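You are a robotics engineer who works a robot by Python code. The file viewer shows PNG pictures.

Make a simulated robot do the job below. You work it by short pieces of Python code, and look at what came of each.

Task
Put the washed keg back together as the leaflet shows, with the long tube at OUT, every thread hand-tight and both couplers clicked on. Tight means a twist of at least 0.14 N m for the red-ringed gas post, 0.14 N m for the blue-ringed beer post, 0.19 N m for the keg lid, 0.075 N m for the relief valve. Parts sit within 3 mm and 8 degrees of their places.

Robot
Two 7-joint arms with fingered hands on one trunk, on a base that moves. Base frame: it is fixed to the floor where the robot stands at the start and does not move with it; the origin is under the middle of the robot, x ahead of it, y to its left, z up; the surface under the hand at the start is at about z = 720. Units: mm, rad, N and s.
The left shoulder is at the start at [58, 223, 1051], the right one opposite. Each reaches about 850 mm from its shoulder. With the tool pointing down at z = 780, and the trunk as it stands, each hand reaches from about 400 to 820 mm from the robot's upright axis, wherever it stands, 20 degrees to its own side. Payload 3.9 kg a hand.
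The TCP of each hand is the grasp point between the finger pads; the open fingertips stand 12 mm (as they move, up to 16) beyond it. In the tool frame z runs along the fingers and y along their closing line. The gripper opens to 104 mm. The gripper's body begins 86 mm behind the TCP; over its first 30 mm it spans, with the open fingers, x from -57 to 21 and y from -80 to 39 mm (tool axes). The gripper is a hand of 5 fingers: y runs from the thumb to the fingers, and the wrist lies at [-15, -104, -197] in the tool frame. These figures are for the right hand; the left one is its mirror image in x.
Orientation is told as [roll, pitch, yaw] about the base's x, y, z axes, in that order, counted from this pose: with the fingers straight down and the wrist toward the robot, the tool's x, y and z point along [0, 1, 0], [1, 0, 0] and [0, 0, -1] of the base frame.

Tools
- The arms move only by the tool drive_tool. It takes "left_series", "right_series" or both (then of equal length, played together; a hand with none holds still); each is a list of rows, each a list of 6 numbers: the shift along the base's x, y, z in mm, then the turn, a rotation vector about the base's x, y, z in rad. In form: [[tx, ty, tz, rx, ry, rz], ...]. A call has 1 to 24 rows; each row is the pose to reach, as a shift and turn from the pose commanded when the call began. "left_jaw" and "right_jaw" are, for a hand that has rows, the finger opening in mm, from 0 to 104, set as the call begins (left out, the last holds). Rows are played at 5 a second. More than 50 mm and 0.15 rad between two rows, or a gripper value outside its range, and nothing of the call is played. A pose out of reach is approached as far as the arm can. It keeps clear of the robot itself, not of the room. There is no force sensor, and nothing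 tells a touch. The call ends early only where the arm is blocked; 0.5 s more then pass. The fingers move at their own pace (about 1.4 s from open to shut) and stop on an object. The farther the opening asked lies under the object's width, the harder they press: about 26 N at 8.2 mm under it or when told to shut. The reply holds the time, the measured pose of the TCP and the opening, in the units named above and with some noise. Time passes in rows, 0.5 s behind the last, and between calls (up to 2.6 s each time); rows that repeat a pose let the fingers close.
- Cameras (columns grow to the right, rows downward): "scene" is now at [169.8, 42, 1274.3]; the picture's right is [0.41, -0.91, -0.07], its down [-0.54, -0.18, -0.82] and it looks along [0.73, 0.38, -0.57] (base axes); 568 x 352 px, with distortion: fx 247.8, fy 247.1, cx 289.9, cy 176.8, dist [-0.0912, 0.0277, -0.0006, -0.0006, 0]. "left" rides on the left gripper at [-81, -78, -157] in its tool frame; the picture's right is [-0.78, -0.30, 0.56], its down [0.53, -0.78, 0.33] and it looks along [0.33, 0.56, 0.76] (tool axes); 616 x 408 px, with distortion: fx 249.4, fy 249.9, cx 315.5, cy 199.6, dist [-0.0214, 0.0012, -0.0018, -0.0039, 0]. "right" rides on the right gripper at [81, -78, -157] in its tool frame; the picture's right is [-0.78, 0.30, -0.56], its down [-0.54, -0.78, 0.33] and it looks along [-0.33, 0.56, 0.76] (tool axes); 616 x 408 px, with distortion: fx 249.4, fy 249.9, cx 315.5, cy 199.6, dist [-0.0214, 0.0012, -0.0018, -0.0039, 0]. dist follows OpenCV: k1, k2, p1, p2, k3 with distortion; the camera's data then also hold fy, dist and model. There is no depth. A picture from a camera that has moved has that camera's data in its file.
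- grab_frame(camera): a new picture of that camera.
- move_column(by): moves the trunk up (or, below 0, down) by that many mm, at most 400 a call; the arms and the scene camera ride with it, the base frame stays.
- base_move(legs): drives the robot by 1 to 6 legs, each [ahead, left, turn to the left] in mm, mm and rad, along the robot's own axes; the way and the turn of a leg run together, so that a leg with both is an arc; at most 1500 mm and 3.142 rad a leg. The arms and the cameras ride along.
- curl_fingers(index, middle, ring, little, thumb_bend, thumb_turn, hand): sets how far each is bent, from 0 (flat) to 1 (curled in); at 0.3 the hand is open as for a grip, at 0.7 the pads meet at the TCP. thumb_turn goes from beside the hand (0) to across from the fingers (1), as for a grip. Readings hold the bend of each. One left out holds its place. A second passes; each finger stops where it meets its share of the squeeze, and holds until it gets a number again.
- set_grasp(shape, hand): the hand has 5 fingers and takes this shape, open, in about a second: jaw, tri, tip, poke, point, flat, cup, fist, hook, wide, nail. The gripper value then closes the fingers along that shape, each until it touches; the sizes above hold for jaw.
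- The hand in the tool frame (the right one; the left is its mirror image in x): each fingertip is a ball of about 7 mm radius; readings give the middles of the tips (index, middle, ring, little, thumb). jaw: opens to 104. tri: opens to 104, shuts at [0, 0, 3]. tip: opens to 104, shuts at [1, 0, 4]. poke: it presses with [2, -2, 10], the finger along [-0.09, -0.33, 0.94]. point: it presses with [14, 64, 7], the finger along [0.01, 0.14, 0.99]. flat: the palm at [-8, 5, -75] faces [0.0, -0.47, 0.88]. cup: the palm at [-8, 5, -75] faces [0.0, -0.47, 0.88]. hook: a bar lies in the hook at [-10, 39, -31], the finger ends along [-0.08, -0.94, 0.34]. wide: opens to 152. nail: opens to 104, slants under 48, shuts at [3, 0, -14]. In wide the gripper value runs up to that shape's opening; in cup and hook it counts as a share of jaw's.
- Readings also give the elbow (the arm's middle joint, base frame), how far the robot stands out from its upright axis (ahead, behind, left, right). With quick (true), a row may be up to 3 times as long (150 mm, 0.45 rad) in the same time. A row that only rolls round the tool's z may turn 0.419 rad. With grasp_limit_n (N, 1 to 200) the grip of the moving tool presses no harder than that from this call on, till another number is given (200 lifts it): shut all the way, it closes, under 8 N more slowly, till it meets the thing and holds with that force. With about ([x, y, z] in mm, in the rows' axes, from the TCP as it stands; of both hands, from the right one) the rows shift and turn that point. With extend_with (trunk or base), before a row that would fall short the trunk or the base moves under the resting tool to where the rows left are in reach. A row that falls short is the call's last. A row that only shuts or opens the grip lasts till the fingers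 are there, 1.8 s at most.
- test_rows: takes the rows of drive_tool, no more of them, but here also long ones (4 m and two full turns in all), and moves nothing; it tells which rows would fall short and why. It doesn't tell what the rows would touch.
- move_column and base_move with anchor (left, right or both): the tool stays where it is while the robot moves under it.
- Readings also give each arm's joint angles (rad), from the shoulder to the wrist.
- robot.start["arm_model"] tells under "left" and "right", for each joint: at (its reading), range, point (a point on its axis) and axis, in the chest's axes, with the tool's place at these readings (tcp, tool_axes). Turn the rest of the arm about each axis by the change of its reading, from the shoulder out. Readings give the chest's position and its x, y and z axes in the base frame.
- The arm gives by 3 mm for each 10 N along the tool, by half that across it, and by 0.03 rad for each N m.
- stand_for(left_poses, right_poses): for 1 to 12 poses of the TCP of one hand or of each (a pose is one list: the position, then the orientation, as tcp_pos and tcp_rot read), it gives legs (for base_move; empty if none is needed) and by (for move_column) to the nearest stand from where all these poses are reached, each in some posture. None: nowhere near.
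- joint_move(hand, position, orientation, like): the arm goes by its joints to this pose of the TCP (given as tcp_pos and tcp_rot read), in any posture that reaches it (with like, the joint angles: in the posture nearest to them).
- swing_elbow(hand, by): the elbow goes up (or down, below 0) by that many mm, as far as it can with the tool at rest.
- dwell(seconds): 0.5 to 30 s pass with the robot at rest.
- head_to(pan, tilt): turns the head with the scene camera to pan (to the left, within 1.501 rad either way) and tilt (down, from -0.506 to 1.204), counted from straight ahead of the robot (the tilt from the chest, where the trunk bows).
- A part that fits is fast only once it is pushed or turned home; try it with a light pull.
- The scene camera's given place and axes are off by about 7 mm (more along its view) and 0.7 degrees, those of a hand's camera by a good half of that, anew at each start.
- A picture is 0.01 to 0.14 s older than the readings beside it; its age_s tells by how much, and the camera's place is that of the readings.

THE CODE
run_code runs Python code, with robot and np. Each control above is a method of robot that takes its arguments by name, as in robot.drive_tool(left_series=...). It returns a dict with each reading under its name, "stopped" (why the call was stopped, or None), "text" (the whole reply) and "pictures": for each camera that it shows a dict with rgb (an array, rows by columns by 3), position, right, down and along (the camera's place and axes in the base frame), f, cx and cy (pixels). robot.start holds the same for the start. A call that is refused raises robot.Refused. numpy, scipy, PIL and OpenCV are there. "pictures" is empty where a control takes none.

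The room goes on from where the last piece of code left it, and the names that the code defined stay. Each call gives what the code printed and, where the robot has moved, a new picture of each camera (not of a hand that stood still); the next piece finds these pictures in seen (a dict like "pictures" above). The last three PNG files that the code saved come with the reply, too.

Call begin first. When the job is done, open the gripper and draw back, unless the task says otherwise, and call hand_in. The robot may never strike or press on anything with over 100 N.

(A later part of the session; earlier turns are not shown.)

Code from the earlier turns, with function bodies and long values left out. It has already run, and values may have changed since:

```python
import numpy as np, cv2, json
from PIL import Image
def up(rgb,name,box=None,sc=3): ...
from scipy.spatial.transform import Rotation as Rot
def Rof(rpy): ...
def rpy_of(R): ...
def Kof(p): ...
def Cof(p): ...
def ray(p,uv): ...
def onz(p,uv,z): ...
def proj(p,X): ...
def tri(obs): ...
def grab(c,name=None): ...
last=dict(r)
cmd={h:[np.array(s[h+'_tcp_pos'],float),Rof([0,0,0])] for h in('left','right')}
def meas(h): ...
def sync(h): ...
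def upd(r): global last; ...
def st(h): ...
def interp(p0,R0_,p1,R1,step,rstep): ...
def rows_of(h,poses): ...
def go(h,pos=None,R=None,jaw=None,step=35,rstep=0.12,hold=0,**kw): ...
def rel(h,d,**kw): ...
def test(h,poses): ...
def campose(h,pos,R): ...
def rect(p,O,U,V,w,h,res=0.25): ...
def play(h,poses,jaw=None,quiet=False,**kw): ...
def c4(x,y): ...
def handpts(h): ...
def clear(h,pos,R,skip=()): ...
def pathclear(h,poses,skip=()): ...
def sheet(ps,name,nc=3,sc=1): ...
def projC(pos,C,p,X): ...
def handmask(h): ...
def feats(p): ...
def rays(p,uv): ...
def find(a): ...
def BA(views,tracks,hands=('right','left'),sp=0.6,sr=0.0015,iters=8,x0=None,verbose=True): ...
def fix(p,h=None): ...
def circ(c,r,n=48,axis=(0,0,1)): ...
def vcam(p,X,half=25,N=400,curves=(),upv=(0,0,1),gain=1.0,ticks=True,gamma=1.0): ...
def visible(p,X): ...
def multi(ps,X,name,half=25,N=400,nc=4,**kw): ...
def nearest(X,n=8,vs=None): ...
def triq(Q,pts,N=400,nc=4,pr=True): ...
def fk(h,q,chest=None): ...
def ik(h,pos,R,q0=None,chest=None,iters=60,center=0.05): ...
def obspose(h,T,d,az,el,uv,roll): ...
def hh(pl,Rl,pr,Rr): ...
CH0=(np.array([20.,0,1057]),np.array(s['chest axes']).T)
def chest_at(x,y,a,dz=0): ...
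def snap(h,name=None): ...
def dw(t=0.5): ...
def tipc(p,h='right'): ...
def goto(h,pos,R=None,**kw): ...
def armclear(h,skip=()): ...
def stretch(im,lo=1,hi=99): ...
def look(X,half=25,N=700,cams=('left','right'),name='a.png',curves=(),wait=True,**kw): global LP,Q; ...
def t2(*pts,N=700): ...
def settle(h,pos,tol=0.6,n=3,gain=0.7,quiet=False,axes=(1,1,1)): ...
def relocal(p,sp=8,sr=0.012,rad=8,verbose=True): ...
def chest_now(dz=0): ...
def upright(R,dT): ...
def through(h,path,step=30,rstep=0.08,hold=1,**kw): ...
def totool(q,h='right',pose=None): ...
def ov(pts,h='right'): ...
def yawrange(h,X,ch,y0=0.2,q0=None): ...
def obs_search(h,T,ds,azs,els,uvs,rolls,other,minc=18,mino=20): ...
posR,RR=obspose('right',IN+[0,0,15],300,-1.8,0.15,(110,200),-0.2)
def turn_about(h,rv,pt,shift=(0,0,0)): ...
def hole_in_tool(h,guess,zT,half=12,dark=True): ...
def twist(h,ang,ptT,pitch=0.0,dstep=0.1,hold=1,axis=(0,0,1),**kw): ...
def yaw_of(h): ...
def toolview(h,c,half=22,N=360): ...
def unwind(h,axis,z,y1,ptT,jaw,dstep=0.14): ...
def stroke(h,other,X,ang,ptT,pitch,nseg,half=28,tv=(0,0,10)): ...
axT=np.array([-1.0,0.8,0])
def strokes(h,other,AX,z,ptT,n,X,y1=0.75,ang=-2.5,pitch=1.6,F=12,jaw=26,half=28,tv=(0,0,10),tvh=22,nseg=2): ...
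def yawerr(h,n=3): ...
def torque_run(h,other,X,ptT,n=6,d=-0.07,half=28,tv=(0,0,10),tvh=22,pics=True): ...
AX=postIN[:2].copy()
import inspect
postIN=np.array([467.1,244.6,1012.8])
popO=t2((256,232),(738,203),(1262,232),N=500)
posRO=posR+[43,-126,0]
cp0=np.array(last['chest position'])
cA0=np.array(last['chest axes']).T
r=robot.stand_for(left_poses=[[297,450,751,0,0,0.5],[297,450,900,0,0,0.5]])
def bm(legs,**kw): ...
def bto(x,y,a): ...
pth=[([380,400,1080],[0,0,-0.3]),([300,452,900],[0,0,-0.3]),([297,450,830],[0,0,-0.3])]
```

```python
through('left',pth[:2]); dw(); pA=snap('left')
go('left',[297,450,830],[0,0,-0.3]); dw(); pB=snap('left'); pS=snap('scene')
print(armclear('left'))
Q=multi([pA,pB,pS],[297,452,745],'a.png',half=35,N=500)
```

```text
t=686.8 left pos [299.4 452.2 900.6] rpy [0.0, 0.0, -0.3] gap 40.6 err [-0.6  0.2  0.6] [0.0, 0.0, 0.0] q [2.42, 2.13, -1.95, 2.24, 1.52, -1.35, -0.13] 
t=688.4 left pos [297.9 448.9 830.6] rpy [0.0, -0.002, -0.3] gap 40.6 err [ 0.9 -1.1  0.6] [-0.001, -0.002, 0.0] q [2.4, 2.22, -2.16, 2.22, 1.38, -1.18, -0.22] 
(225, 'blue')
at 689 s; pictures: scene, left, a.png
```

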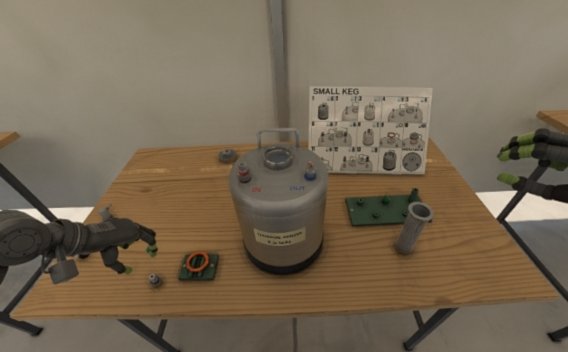

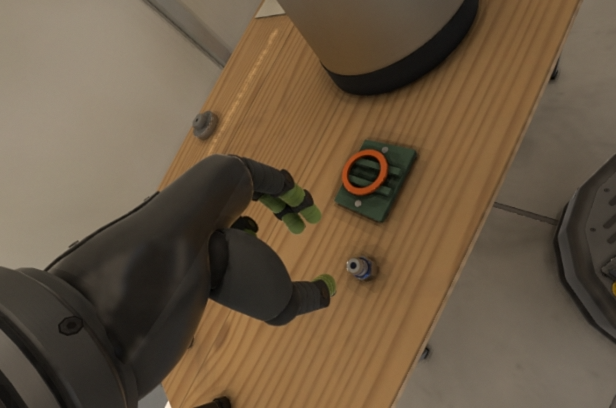

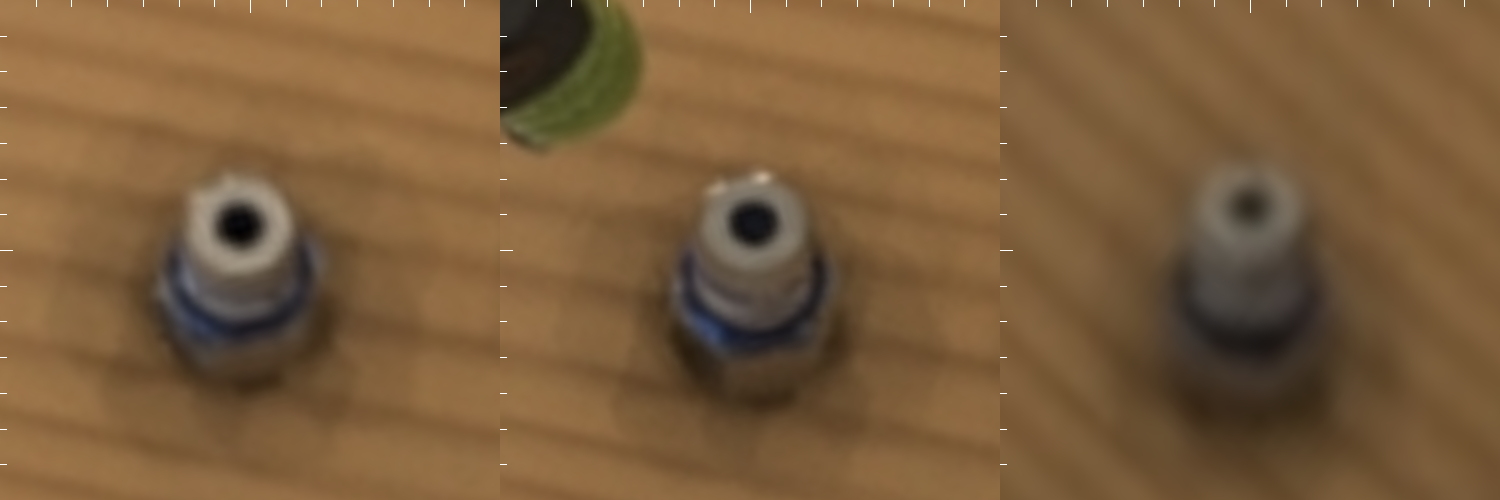

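```python
print(onz(Q[0],(240,225),755),onz(Q[1],(253,222),755),onz(Q[2],(249,206),755))
t2((240,225),(753,222),(1249,206),N=500)
blue=onz(Q[1],(253,222),755)
Rb=Rof([0,0,-0.3]); pT=np.array([0,1.0,0])
tg=blue-Rb@pT
go('left',np.r_[tg[:2],775],Rb,jaw=36,step=20,hold=1); settle('left',np.r_[tg[:2],775]); dw()
X,im=hole_in_tool('left',[0,1],meas('left')[0][2]-755); print(X); Image.fromarray(im).save('a.png')
```

```text
[296.26 453.14 755.  ] [296.72 451.34 755.  ] [296.79 451.85 755.  ]
[296.96 452.53 753.94] [0.9  0.92 0.15]
t=690.0 left pos [294.7 452.  775.2] rpy [0.0, -0.002, -0.3] gap 33.7 err [-1.07  0.37  0.2 ] [-0.001, -0.002, 0.0] q [2.39, 2.26, -2.31, 2.17, 1.3, -1.05, -0.29] 
settled left [295.6 451.9 774.8] res [-0.17  0.27 -0.2 ] [0.0, -0.002, -0.3]
[ 0.83  0.88 19.8 ]
at 692 s; pictures: scene, left, a.png
```

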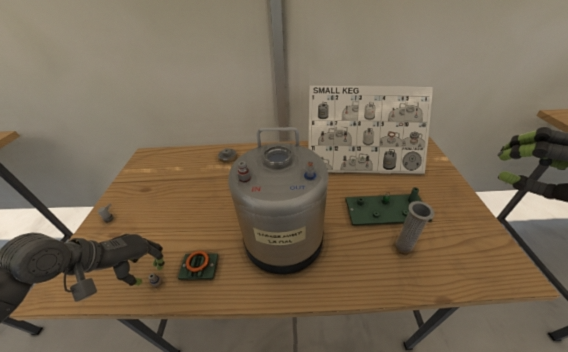

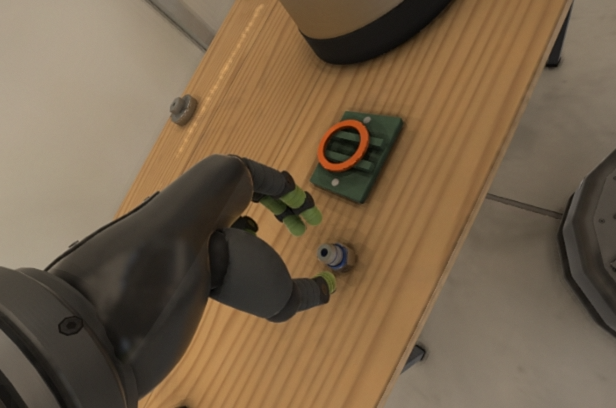

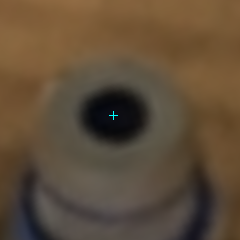

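```python
tp,Rm=meas('left'); blue=tp+Rm@X; tg=blue-Rb@np.array([-0.2,1.2,0])
goto('left',np.r_[tg[:2],751],Rb,step=12,hold=1); settle('left',np.r_[tg[:2],751]); dw()
X,im1=hole_in_tool('left',[0,1],meas('left')[0][2]-755); print(X)
go('left',jaw=0,hold=8,grasp_limit_n=10); dw(); print(last['left_fingertips'])
X,im2=hole_in_tool('left',[0,1],meas('left')[0][2]-755); print(X)
sheet([im1,im2,stretch(toolview('left',(0,0,12),28,240)[0])],'a.png',3,2)
```

```text
t=693.1 left pos [294.4 452.5 748.3] rpy [0.0, -0.002, -0.3] gap 34.2 err [-1.26 -0.12 -1.64] [-0.001, -0.004, 0.0] q [2.4, 2.28, -2.4, 2.13, 1.26, -0.99, -0.32] 
settled left [294.4 452.7 750.9] res [-1.13 -0.47 -0.1 ] [0.0, -0.002, -0.3]
[ 0.16  1.21 -4.2 ]
t=698.2 left pos [294.3 452.7 750.7] rpy [0.0, -0.002, -0.3] gap 7.3 err [-0.38  0.08 -0.22] [-0.001, -0.004, 0.0] q [2.4, 2.27, -2.4, 2.13, 1.27, -0.99, -0.32] 
[[-8.3, 8.8, 4.3], [9.1, 9.9, 3.8], [25.1, -5.0, -65.4], [37.5, -6.3, -70.3], [-0.5, -12.6, 2.6]]
[ 0.49  0.44 -4.3 ]
at 699 s; pictures: scene, left, a.png
```

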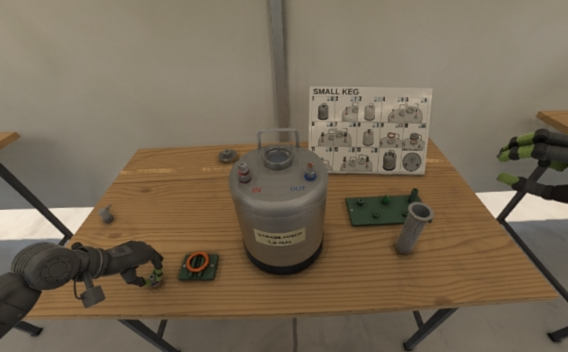

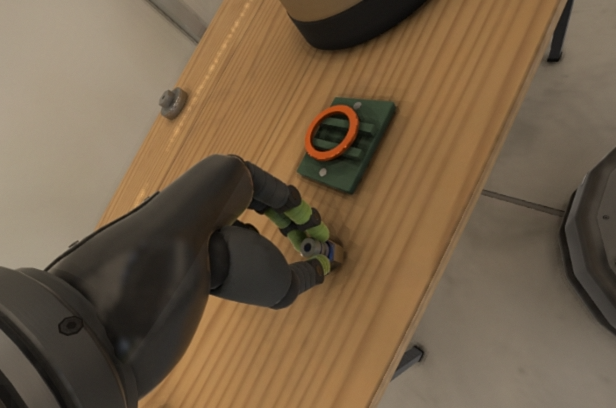

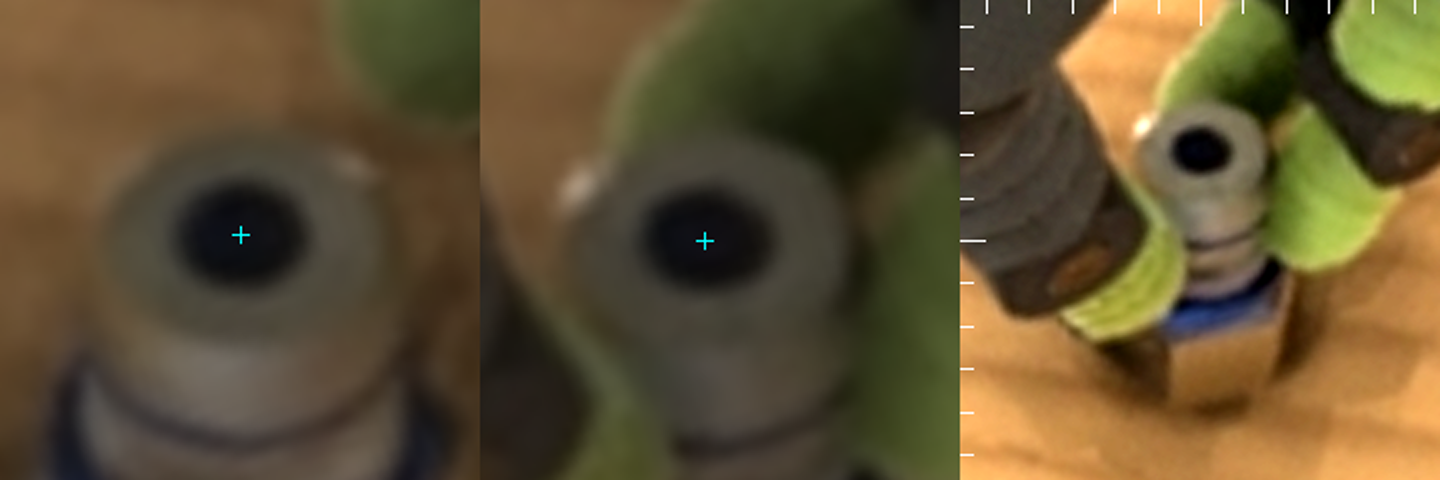

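```python
im0=stretch(toolview('left',(0,0,12),28,400)[0])
rel('left',[0,0,16],step=8,quiet=True); rel('left',[0,0,60],step=25); dw()
im1=stretch(toolview('left',(0,0,12),28,400)[0]); X,im2=hole_in_tool('left',[0,1],-4.3); print(X,last['left_fingertips'])
pC=snap('left')
sheet([im0,im1],'a.png',2)
pth=[([330,450,950],[0,0,-0.3]),([380,400,1085],[0,0,-0.3]),([420,-25,1085],[0,0,0.0])]
test('left',pth); print(hh(np.array([420,-25,1085.]),Rof([0,0,0.]),*meas('right')))
```

```text
t=700.6 left pos [295.2 452.5 826.4] rpy [0.0, -0.002, -0.3] gap 7.3 err [ 0.52 -0.12 -0.52] [-0.001, -0.004, 0.0] q [2.39, 2.23, -2.17, 2.22, 1.38, -1.18, -0.23] 
[ 0.49  0.47 -4.3 ] [[-8.3, 8.8, 4.3], [9.1, 9.9, 3.8], [25.1, -5.0, -65.4], [37.5, -6.3, -70.3], [-0.5, -12.6, 2.6]]
every row is in reach
left fingertips at the last pose, as now bent (base frame): [[429.0, -33.0, 1082.0], [430.0, -15.0, 1082.0], [415.0, 1.0, 1151.0], [414.0, 13.0, 1156.0], [407.0, -24.0, 1083.0]]
111.2912944824408
at 701 s; pictures: scene, left, a.png
```

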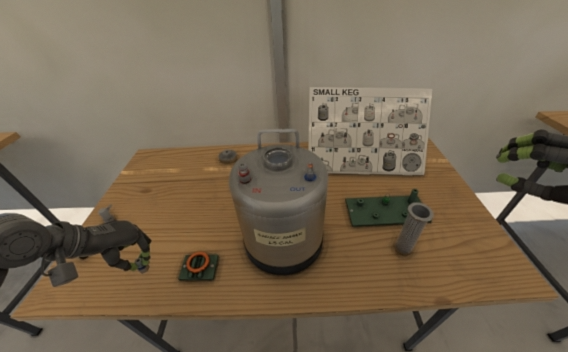

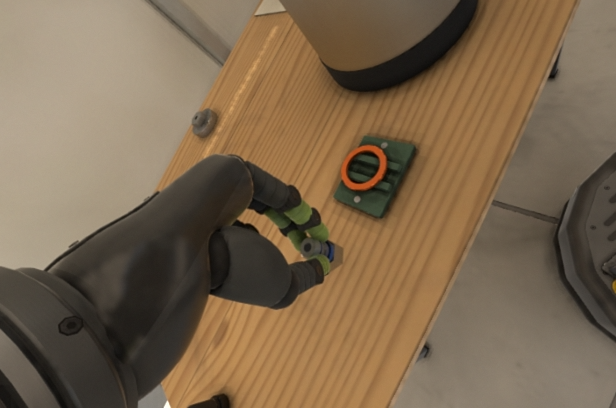

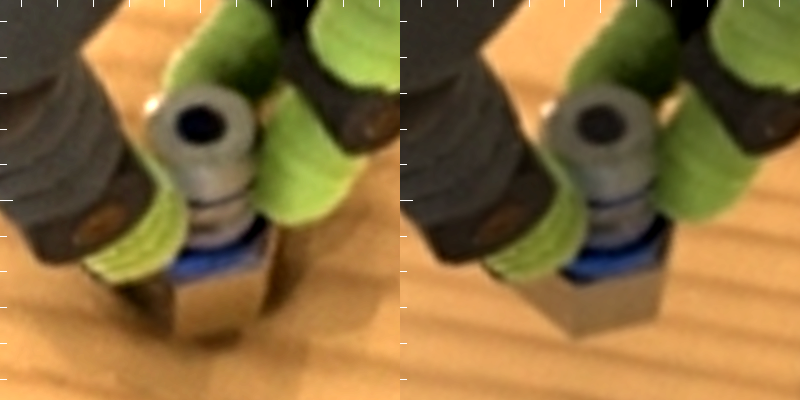

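```python
through('left',pth)
bto(85,153,-0.007)
st('left'); st('right')
test('right',[(posRO,RR)]); test('left',[(np.r_[popO[:2],1060],[0,0,0.3])]);
```

```text
t=708.3 left pos [ 420.8  -22.2 1084.3] rpy [0.004, -0.001, -0.001] gap 5.7 err [ 0.8  2.8 -0.7] [0.004, -0.001, -0.001] q [2.5, 0.24, -1.78, 1.84, 1.68, -1.37, 1.58] 
None [85.5, 152.5, 0.001] [86.5, 151.9, 1092.0]
t=710.5 left pos [ 506.1  120.4 1085. ] rpy [0.004, -0.001, 0.001] gap 7.0 err [0. 0. 0.] [0.0, 0.0, 0.0] q [2.5, 0.24, -1.78, 1.84, 1.68, -1.37, 1.58] 
t=710.5 right pos [ 586.3  -46.4 1074.5] rpy [-0.303, -1.187, 1.398] gap 28.3 err [0. 0. 0.] [0.0, 0.0, 0.0] q [2.1, 1.25, -2.18, 1.81, -2.41, -0.82, -2.34] 
every row is in reach
right fingertips at the last pose, as now bent (base frame): [[583.0, -34.0, 1091.0], [599.0, -42.0, 1093.0], [585.0, -108.0, 1091.0], [592.0, -118.0, 1093.0], [589.0, -55.0, 1054.0]]
every row is in reach
left fingertips at the last pose, as now bent (base frame): [[521.0, 114.0, 1056.0], [517.0, 131.0, 1056.0], [499.0, 143.0, 1125.0], [493.0, 154.0, 1130.0], [498.0, 115.0, 1057.0]]
at 710 s; pictures: scene, right, left
```

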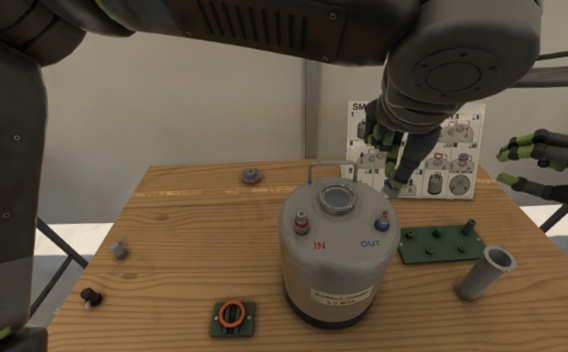

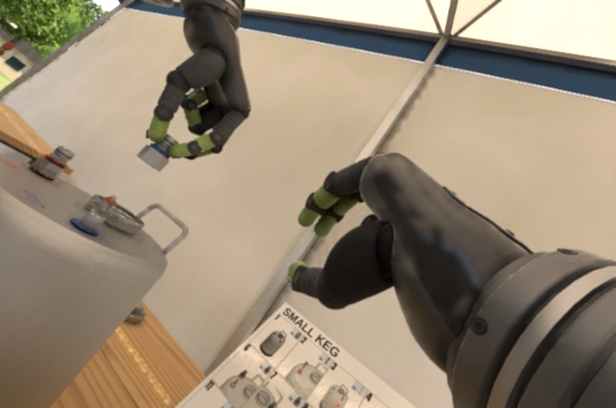

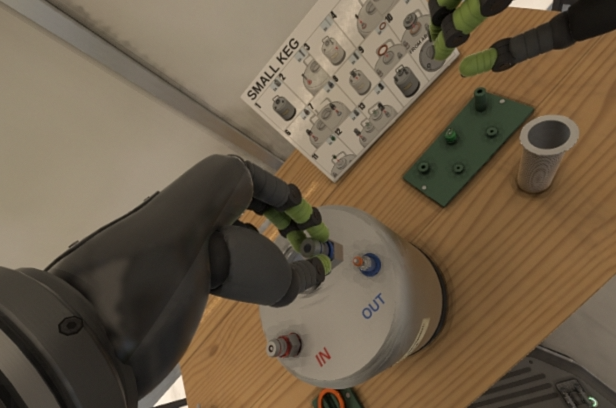

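```python
go('left',np.r_[popO[:2]-[0.4,0.5],1050],[0,0,0.1],step=15,hold=1); settle('left',np.r_[popO[:2]-[0.4,0.5],1050])
print(last['left_fingertips'],hole_in_tool('left',[0,1],-4.3)[0])
look(np.r_[popO[:2],1012],38,600,cams=('left','right','scene'),curves=[np.array([np.r_[popO[:2],970],np.r_[popO[:2],1060]])])
```

```text
t=711.5 left pos [ 508.8  117.1 1049.2] rpy [0.003, 0.0, 0.099] gap 7.0 err [ 0.67 -1.11 -0.8 ] [0.003, 0.0, -0.001] q [2.46, 0.19, -1.82, 1.87, 1.63, -1.38, 1.74] 
settled left [ 508.   117.8 1050.2] res [-0.13 -0.41  0.2 ] [0.005, 0.002, 0.099]
[[-8.3, 8.8, 4.3], [9.1, 9.9, 3.8], [25.1, -4.8, -64.7], [37.5, -6.3, -70.3], [-0.8, -13.3, 2.7]] [ 1.2   0.31 -4.3 ]
at 714 s; pictures: scene, left, a.png
```

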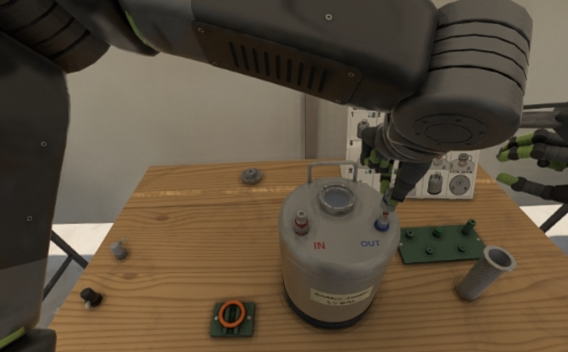

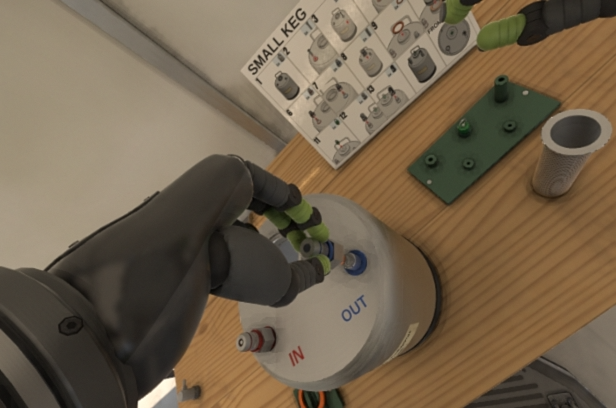

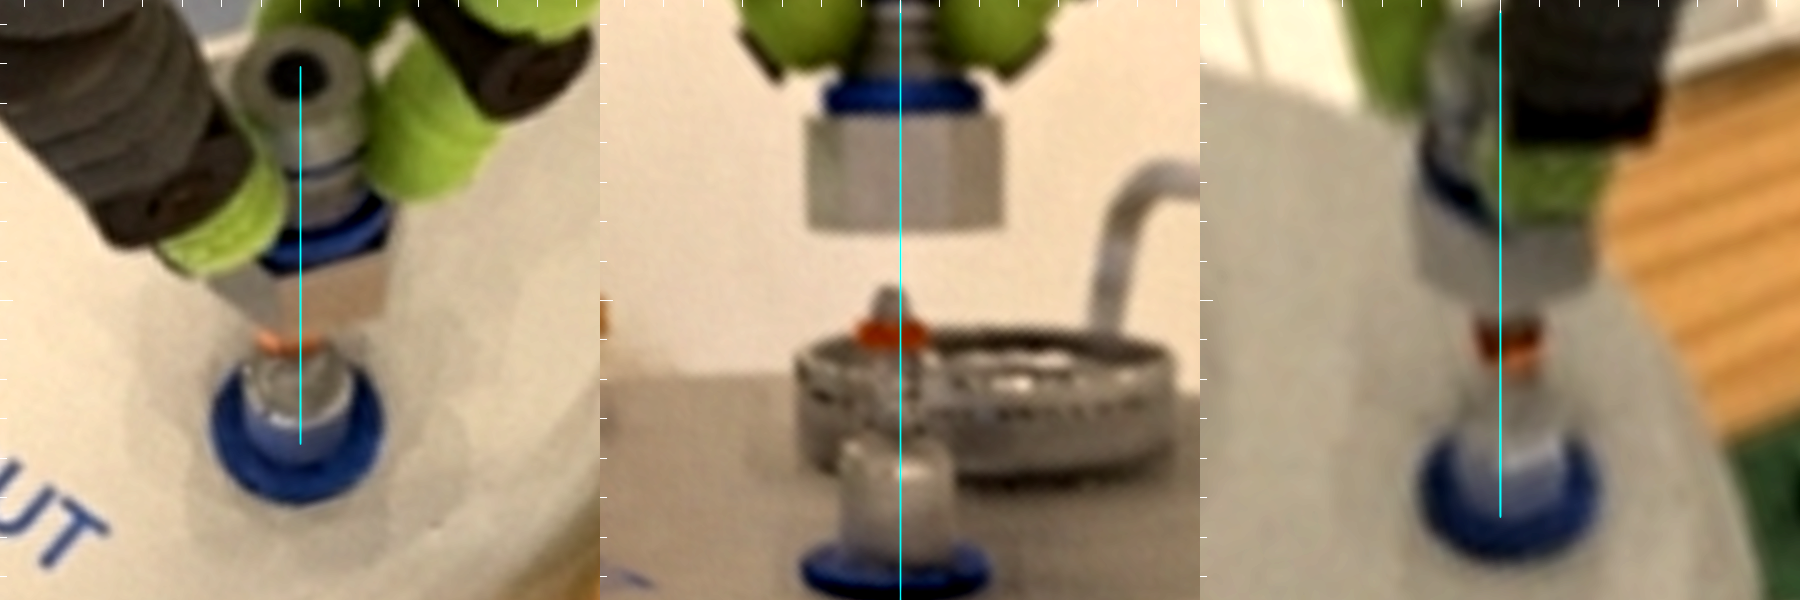

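```python
def lat(offs,Qs=None,w=None):
    Qs=Qs or Q; A=np.array([q['right'][:2] for q in Qs]); b=np.array(offs,float); w=np.ones(len(b)) if w is None else np.array(w,float)
    x=np.linalg.lstsq(A*w[:,None],b*w,rcond=None)[0]; print('A',A.round(2).tolist(),'x',x,'res',A@x-b); return x
d=lat([0.8,1.8,-0.57],w=[1,1,0.6])
tp=meas('left')[0]; tg=tp[:2]-d*0.9
goto('left',np.r_[tg,1043],step=4,hold=1); settle('left',np.r_[tg,1043],tol=0.5)
look(np.r_[popO[:2],1006],38,600,cams=('left','right','scene'),curves=[np.array([np.r_[popO[:2],970],np.r_[popO[:2],1060]])])
```

```text
A [[0.81, -0.58], [0.97, -0.23], [-0.2, -0.98]] x [1.72 0.54] res [ 0.28 -0.26 -0.29]
t=715.1 left pos [ 507.6  119.5 1042.1] rpy [0.003, 0.002, 0.099] gap 6.6 err [ 1.85  1.75 -1.16] [0.003, 0.002, -0.001] q [2.45, 0.19, -1.83, 1.89, 1.62, -1.37, 1.76] 
settled left [ 508.   118.4 1043.5] res [1.44 1.09 0.5 ] [0.001, 0.0, 0.1]
at 718 s; pictures: scene, left, a.png
```

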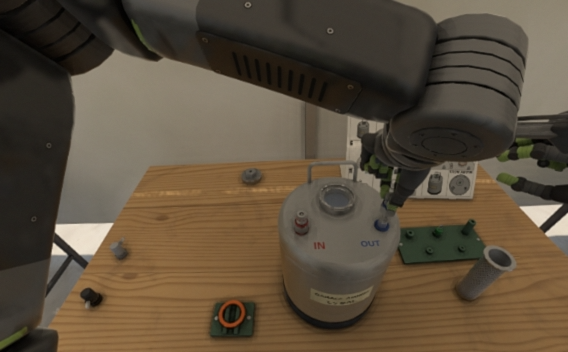

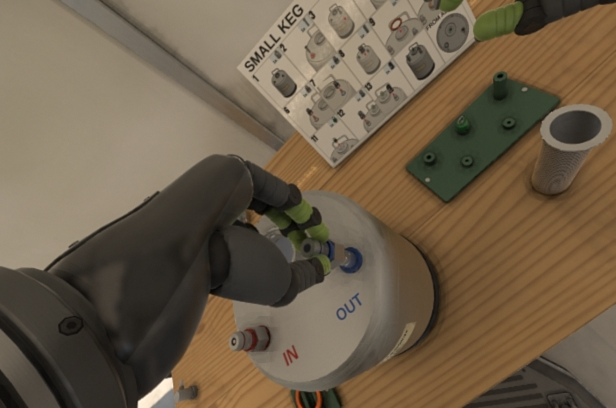

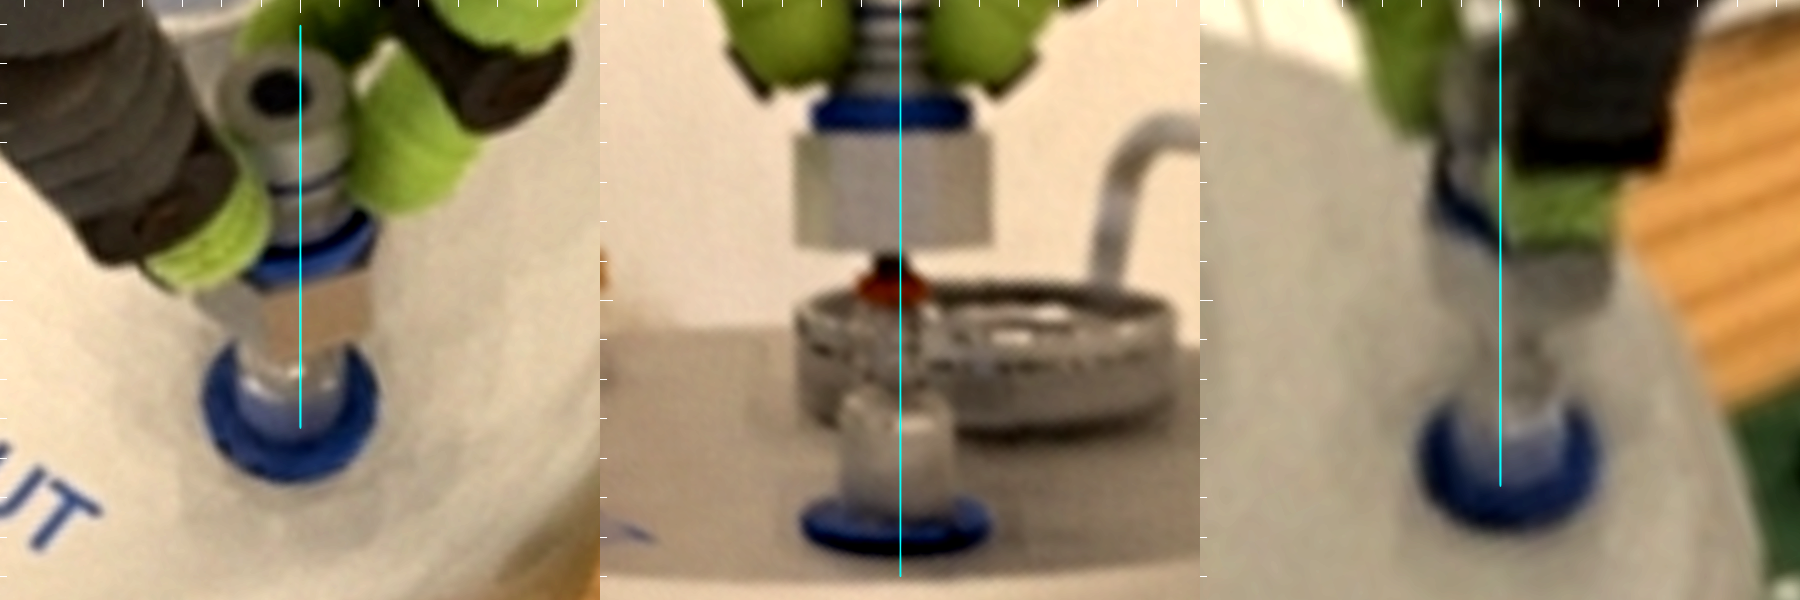

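```python
axB=np.array([0.7,0.4,0.])
twist('left',-0.9,axB)
look(np.r_[popO[:2],1006],38,600,cams=('left','right','scene'),curves=[np.array([np.r_[popO[:2],970],np.r_[popO[:2],1060]])])
```

```text
t=720.0 left pos [ 505.5  117.5 1042.9] rpy [-0.001, 0.004, -0.8] gap 8.0 err [ 1.    1.29 -0.64] [0.002, 0.004, 0.0] q [2.25, 0.45, -1.69, 1.93, 1.66, -1.02, 0.77]
at 721 s; pictures: scene, left, a.png
```

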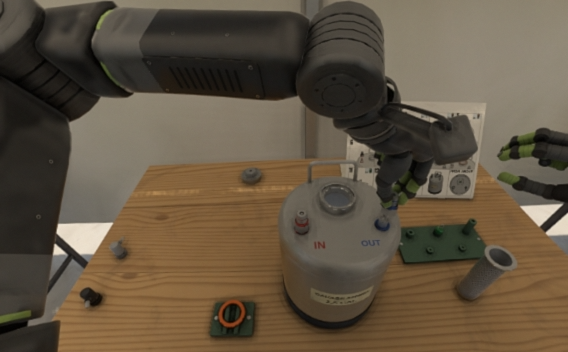

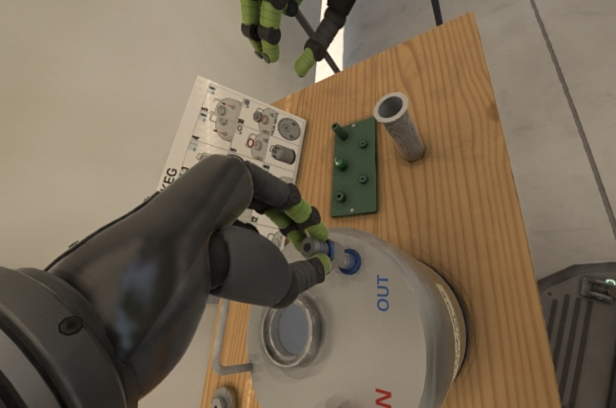

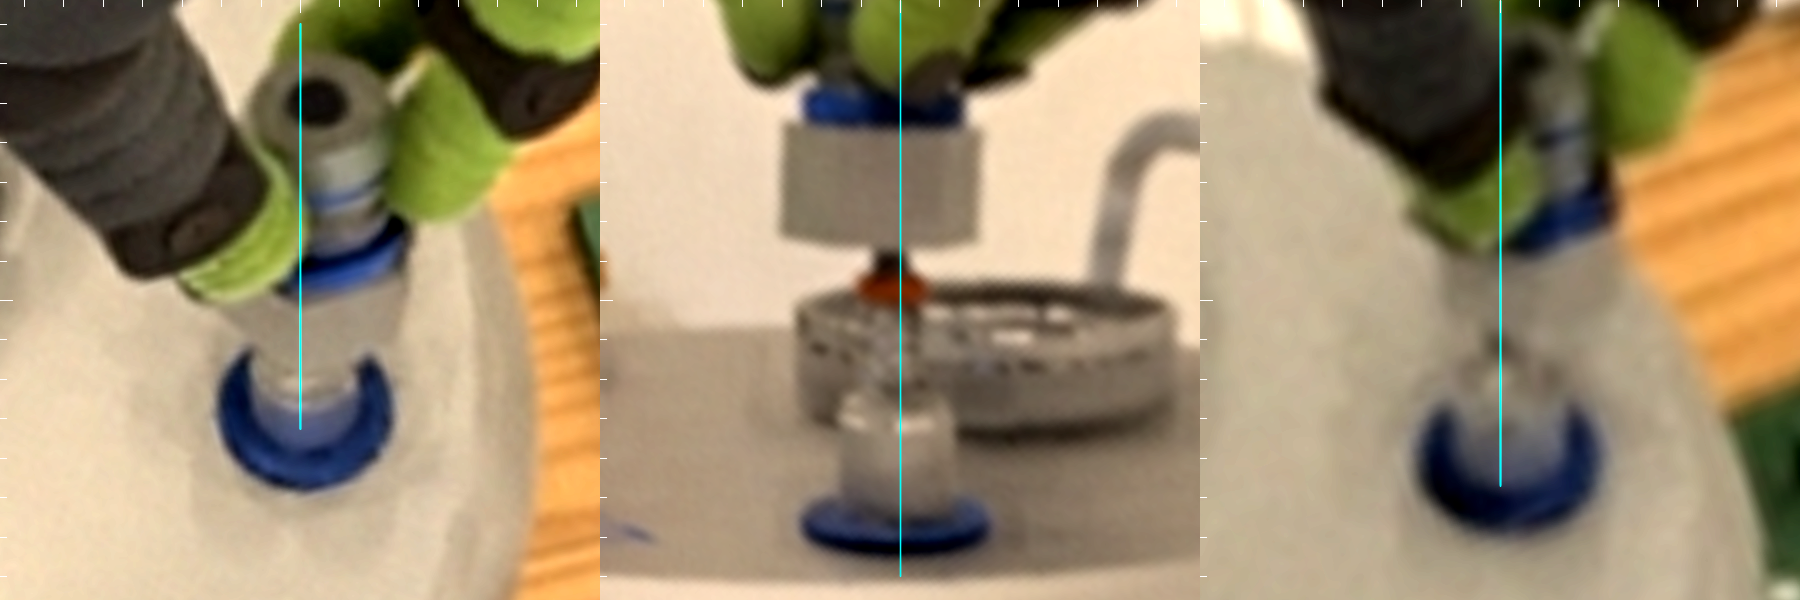

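```python
d=lat([1.2,-1.3,2.6],w=[1,1,0.5])
rel('left',np.r_[-d,0],hold=1,quiet=True); rel('left',[0,0,-9],step=3,hold=1)
look(np.r_[popO[:2],1002],38,600,cams=('left','right','scene'),curves=[np.array([np.r_[popO[:2],970],np.r_[popO[:2],1060]])])
```

```text
A [[0.06, -1.0], [0.97, -0.23], [-0.2, -0.98]] x [-1.75 -1.52] res [ 0.2  -0.05 -0.77]
t=722.1 left pos [ 508.   119.9 1033.4] rpy [0.0, 0.003, -0.796] gap 7.4 err [ 1.75  2.17 -1.14] [0.002, 0.002, 0.004] q [2.24, 0.46, -1.72, 1.94, 1.63, -1.0, 0.78]
at 723 s; pictures: scene, left, a.png
```

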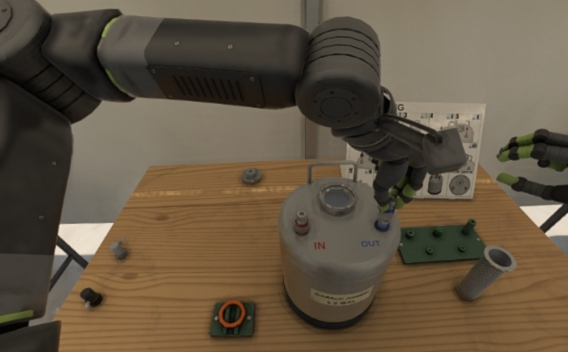

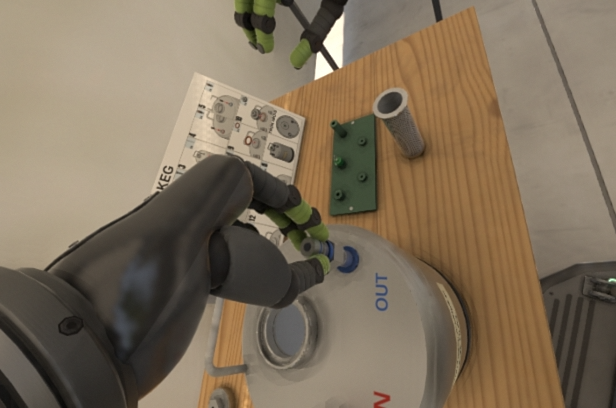

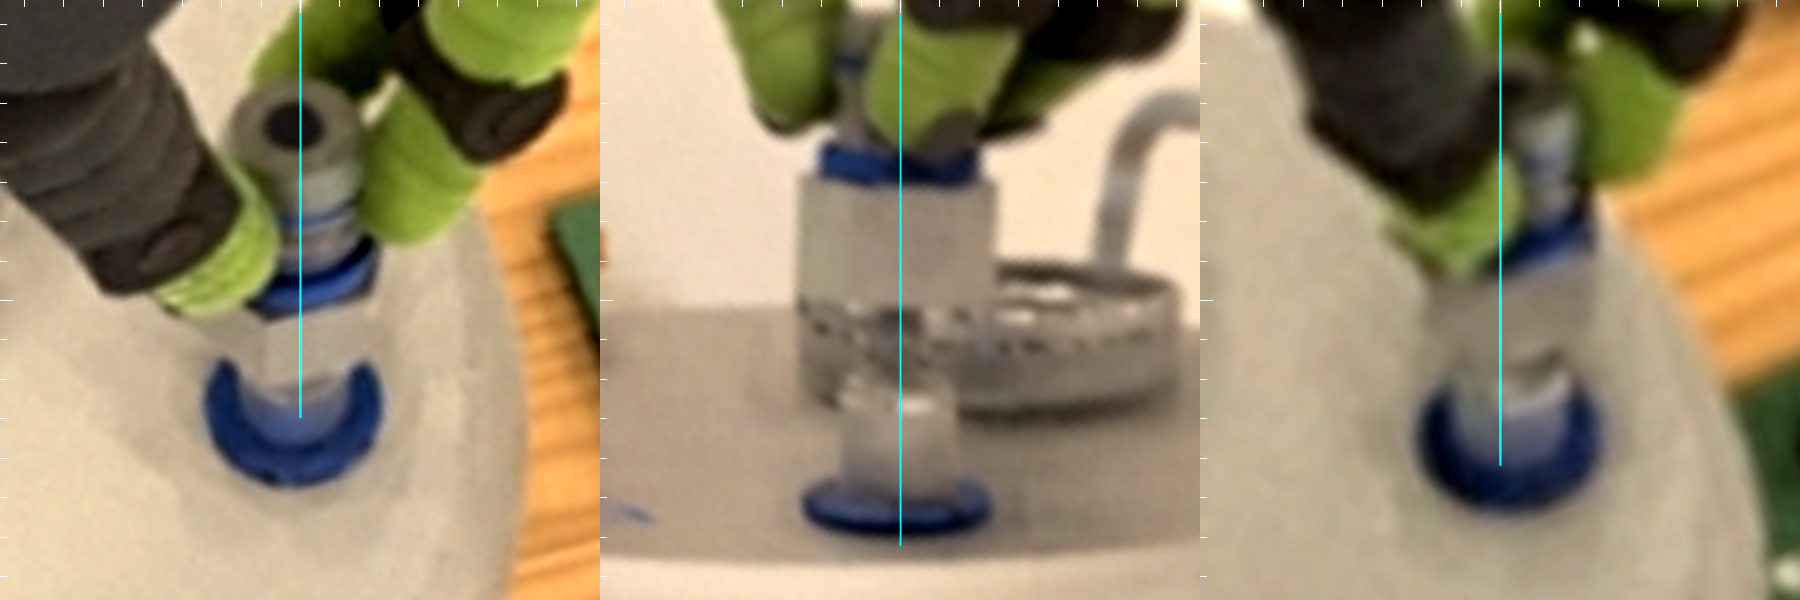

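```python
def steps(h,other,X,ds,half=28,tv=(0,0,12),tvh=26,N=300,step=3):
    a=[];b=[]
    for d in [None]+list(ds):
        if d is not None: rel(h,d,step=step,hold=1); dw()
        a.append(stretch(toolview(h,tv,tvh,N)[0]));b.append(stretch(vcam(snap(other),X,half,N)[0]))
    sheet(a+b,'b.png',len(a)); print(last[h+'_fingertips'])
steps('left','right',np.r_[popO[:2],998],[[-0.3,0,-5],[0,0,-4],[0,0,-4]],half=30,N=380)
```

```text
t=723.3 left pos [ 507.5  119.1 1029.4] rpy [-0.001, 0.005, -0.795] gap 7.4 err [ 1.55  1.37 -0.14] [0.003, 0.004, 0.005] q [2.24, 0.46, -1.72, 1.95, 1.62, -0.99, 0.79] 
t=724.5 left pos [ 507.5  119.1 1025. ] rpy [-0.002, 0.003, -0.798] gap 7.4 err [ 1.55  1.37 -0.54] [0.001, 0.004, 0.002] q [2.23, 0.46, -1.73, 1.96, 1.61, -0.99, 0.8] 
t=725.7 left pos [ 506.9  119.1 1021.5] rpy [-0.002, 0.003, -0.798] gap 7.4 err [ 0.95  1.37 -0.04] [0.001, 0.004, 0.002] q [2.22, 0.46, -1.73, 1.96, 1.6, -0.98, 0.81] 
[[-8.7, 9.0, 3.9], [7.9, 10.8, 4.0], [25.1, -4.8, -64.7], [37.5, -6.3, -70.3], [-0.1, -13.4, 3.2]]
at 726 s; pictures: scene, left, b.png
```

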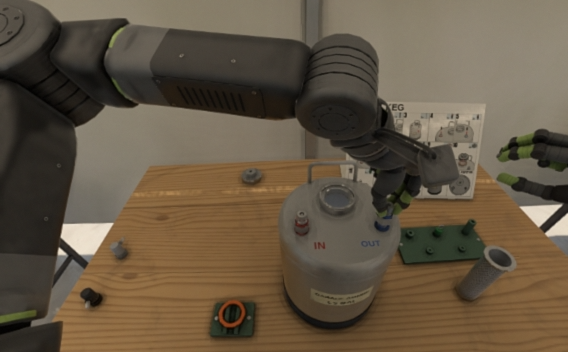

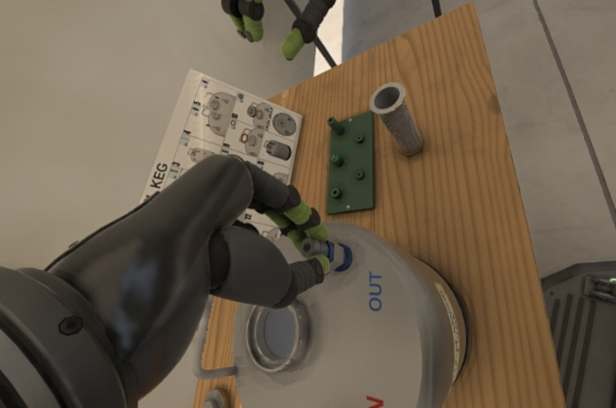

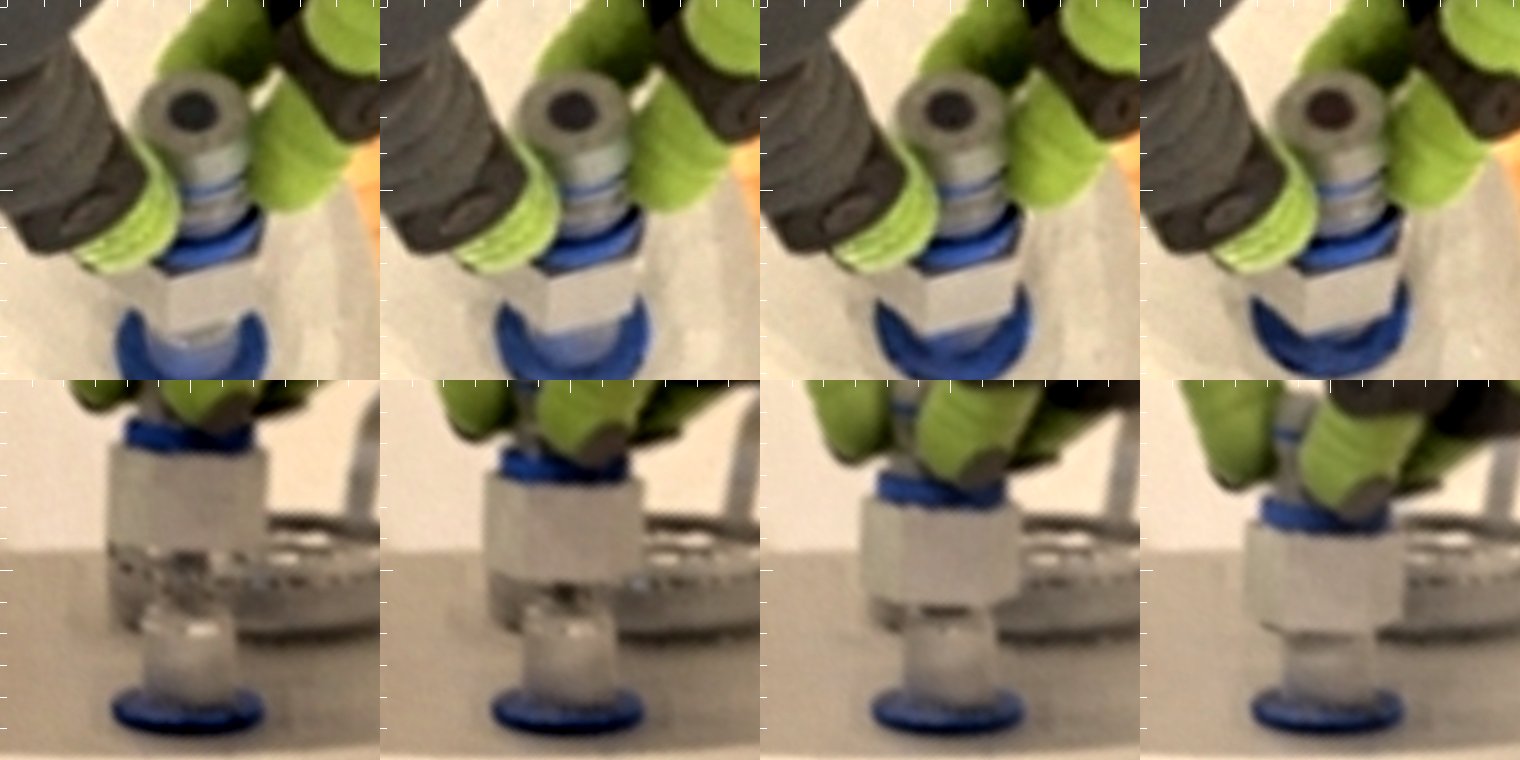

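```python
steps('left','right',np.r_[popO[:2],994],[[0.5,0,-3],[0,0,-3],[0,0,-3]],half=30,N=380)
```

```text
t=727.1 left pos [ 508.3  118.1 1017.2] rpy [-0.001, 0.003, -0.797] gap 7.3 err [ 1.85  0.37 -1.34] [0.001, 0.003, 0.003] q [2.22, 0.45, -1.74, 1.96, 1.58, -0.98, 0.81] 
t=728.2 left pos [ 508.6  118.  1015.8] rpy [0.0, 0.004, -0.795] gap 7.3 err [2.15 0.27 0.26] [0.003, 0.003, 0.005] q [2.21, 0.46, -1.74, 1.97, 1.58, -0.98, 0.82] 
t=729.7 left pos [ 508.1  118.7 1014.2] rpy [0.0, 0.0, -0.796] gap 6.9 err [1.65 0.97 1.66] [0.0, -0.0, 0.004] q [2.21, 0.45, -1.74, 1.97, 1.57, -0.97, 0.82] 
[[-9.4, 7.9, 4.0], [9.2, 8.9, 3.7], [25.1, -4.8, -64.7], [37.5, -6.3, -70.3], [-1.0, -13.2, 2.5]]
at 730 s; pictures: scene, left, b.png
```

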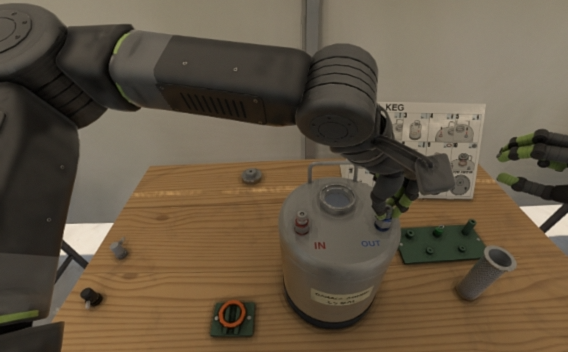

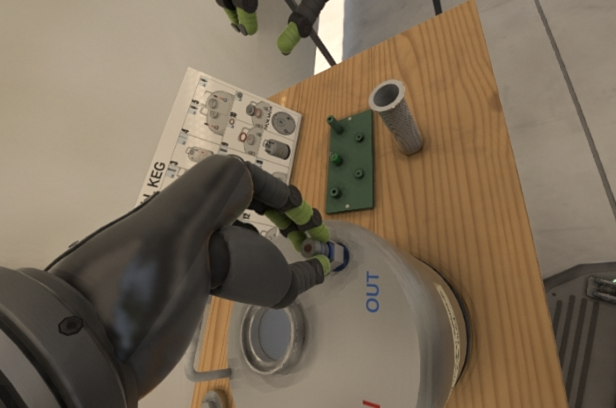

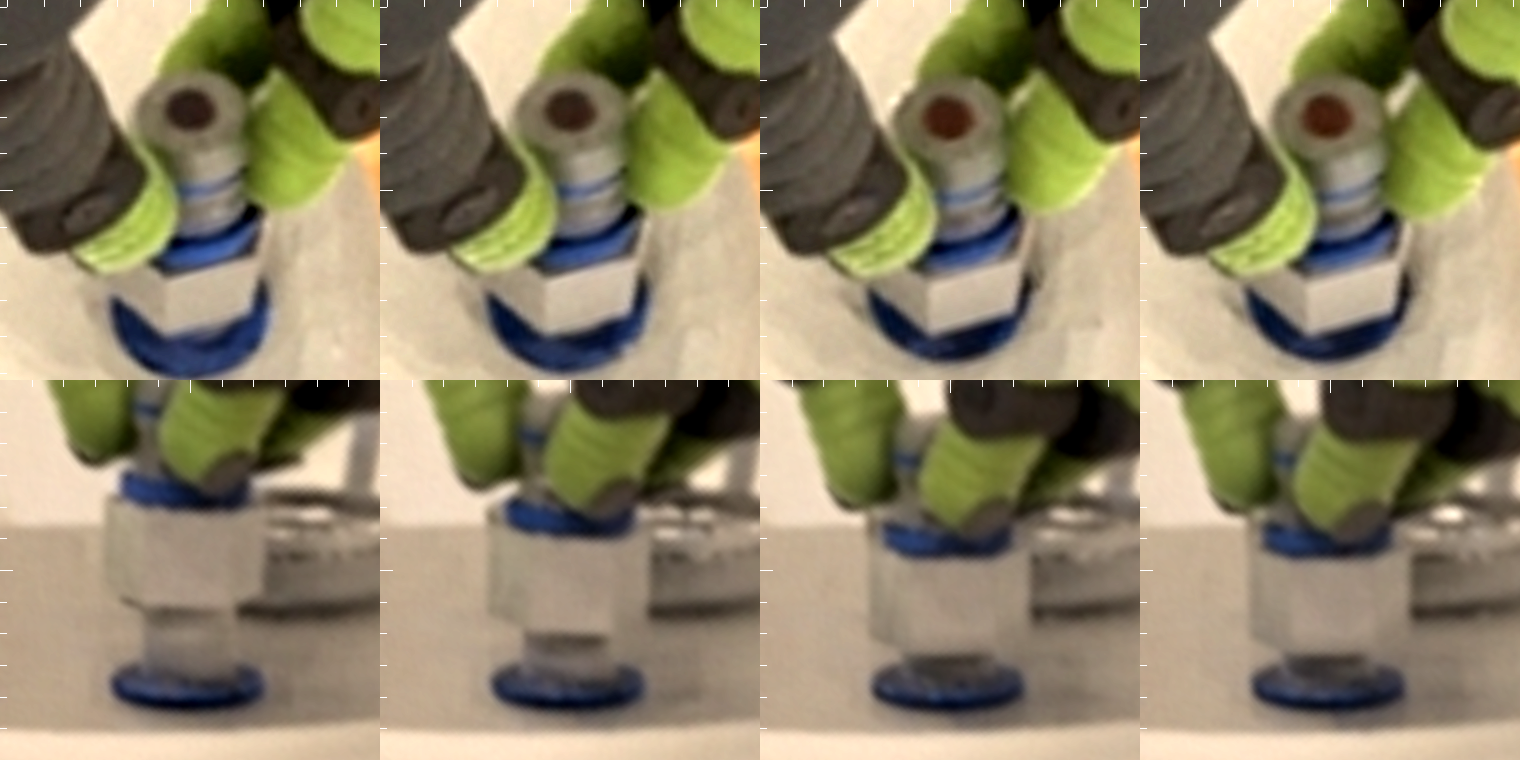

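```python
print(AX,axT, postIN)
XO=np.r_[popO[:2],994]
stroke('left','right',XO,-1.05,axB,1.5,2)
AO=cmd['left'][0]+cmd['left'][1]@axB; print(AO)
print(ik('left',np.r_[AO[:2],1010],[0,0,0.6])[:3], hh(np.r_[AO[:2],1008],Rof([0,0,0.6]),*meas('right')),[clear('left',np.r_[AO[:2],1006],[0,0,y],skip=('keg','popOUT')) for y in (0.6,0,-0.6,-1.2,-1.85)])
```

```text
[467.44 243.78] [-1.   0.8  0. ] [ 467.1  244.6 1012.8]
t=731.9 left pos [ 509.1  119.8 1014.2] rpy [-0.003, -0.003, -1.324] gap 6.1 err [2.64 1.65 1.79] [-0.004, 0.002, 0.001] q [2.01, 0.5, -1.59, 1.82, 1.88, -0.98, 0.01] 
t=734.0 left pos [ 509.1  119.7 1014. ] rpy [0.0, 0.001, -1.85] gap 6.9 err [2.43 1.19 1.71] [0.001, -0.0, 0.0] q [1.9, 0.41, -1.47, 1.6, 2.16, -1.23, -0.67] 
[[-10.2, 10.0, 3.7], [8.9, 9.7, 3.6], [25.1, -4.8, -64.7], [37.5, -6.3, -70.3], [0.8, -12.6, 3.1]]
[ 507.24  117.93 1012.29]
(array([ 2.34,  0.03, -1.82,  1.76,  1.67, -1.65,  2.21]), np.float64(4.286595173537839e-13), np.float64(0.35499010570524425)) 53.82469751081649 [(44.4, 'handle3'), (35.1, 'handle3'), (48.9, 'handle3'), (48.3, 'popIN'), (64.5, 'popIN')]
at 735 s; pictures: scene, left, b.png
```

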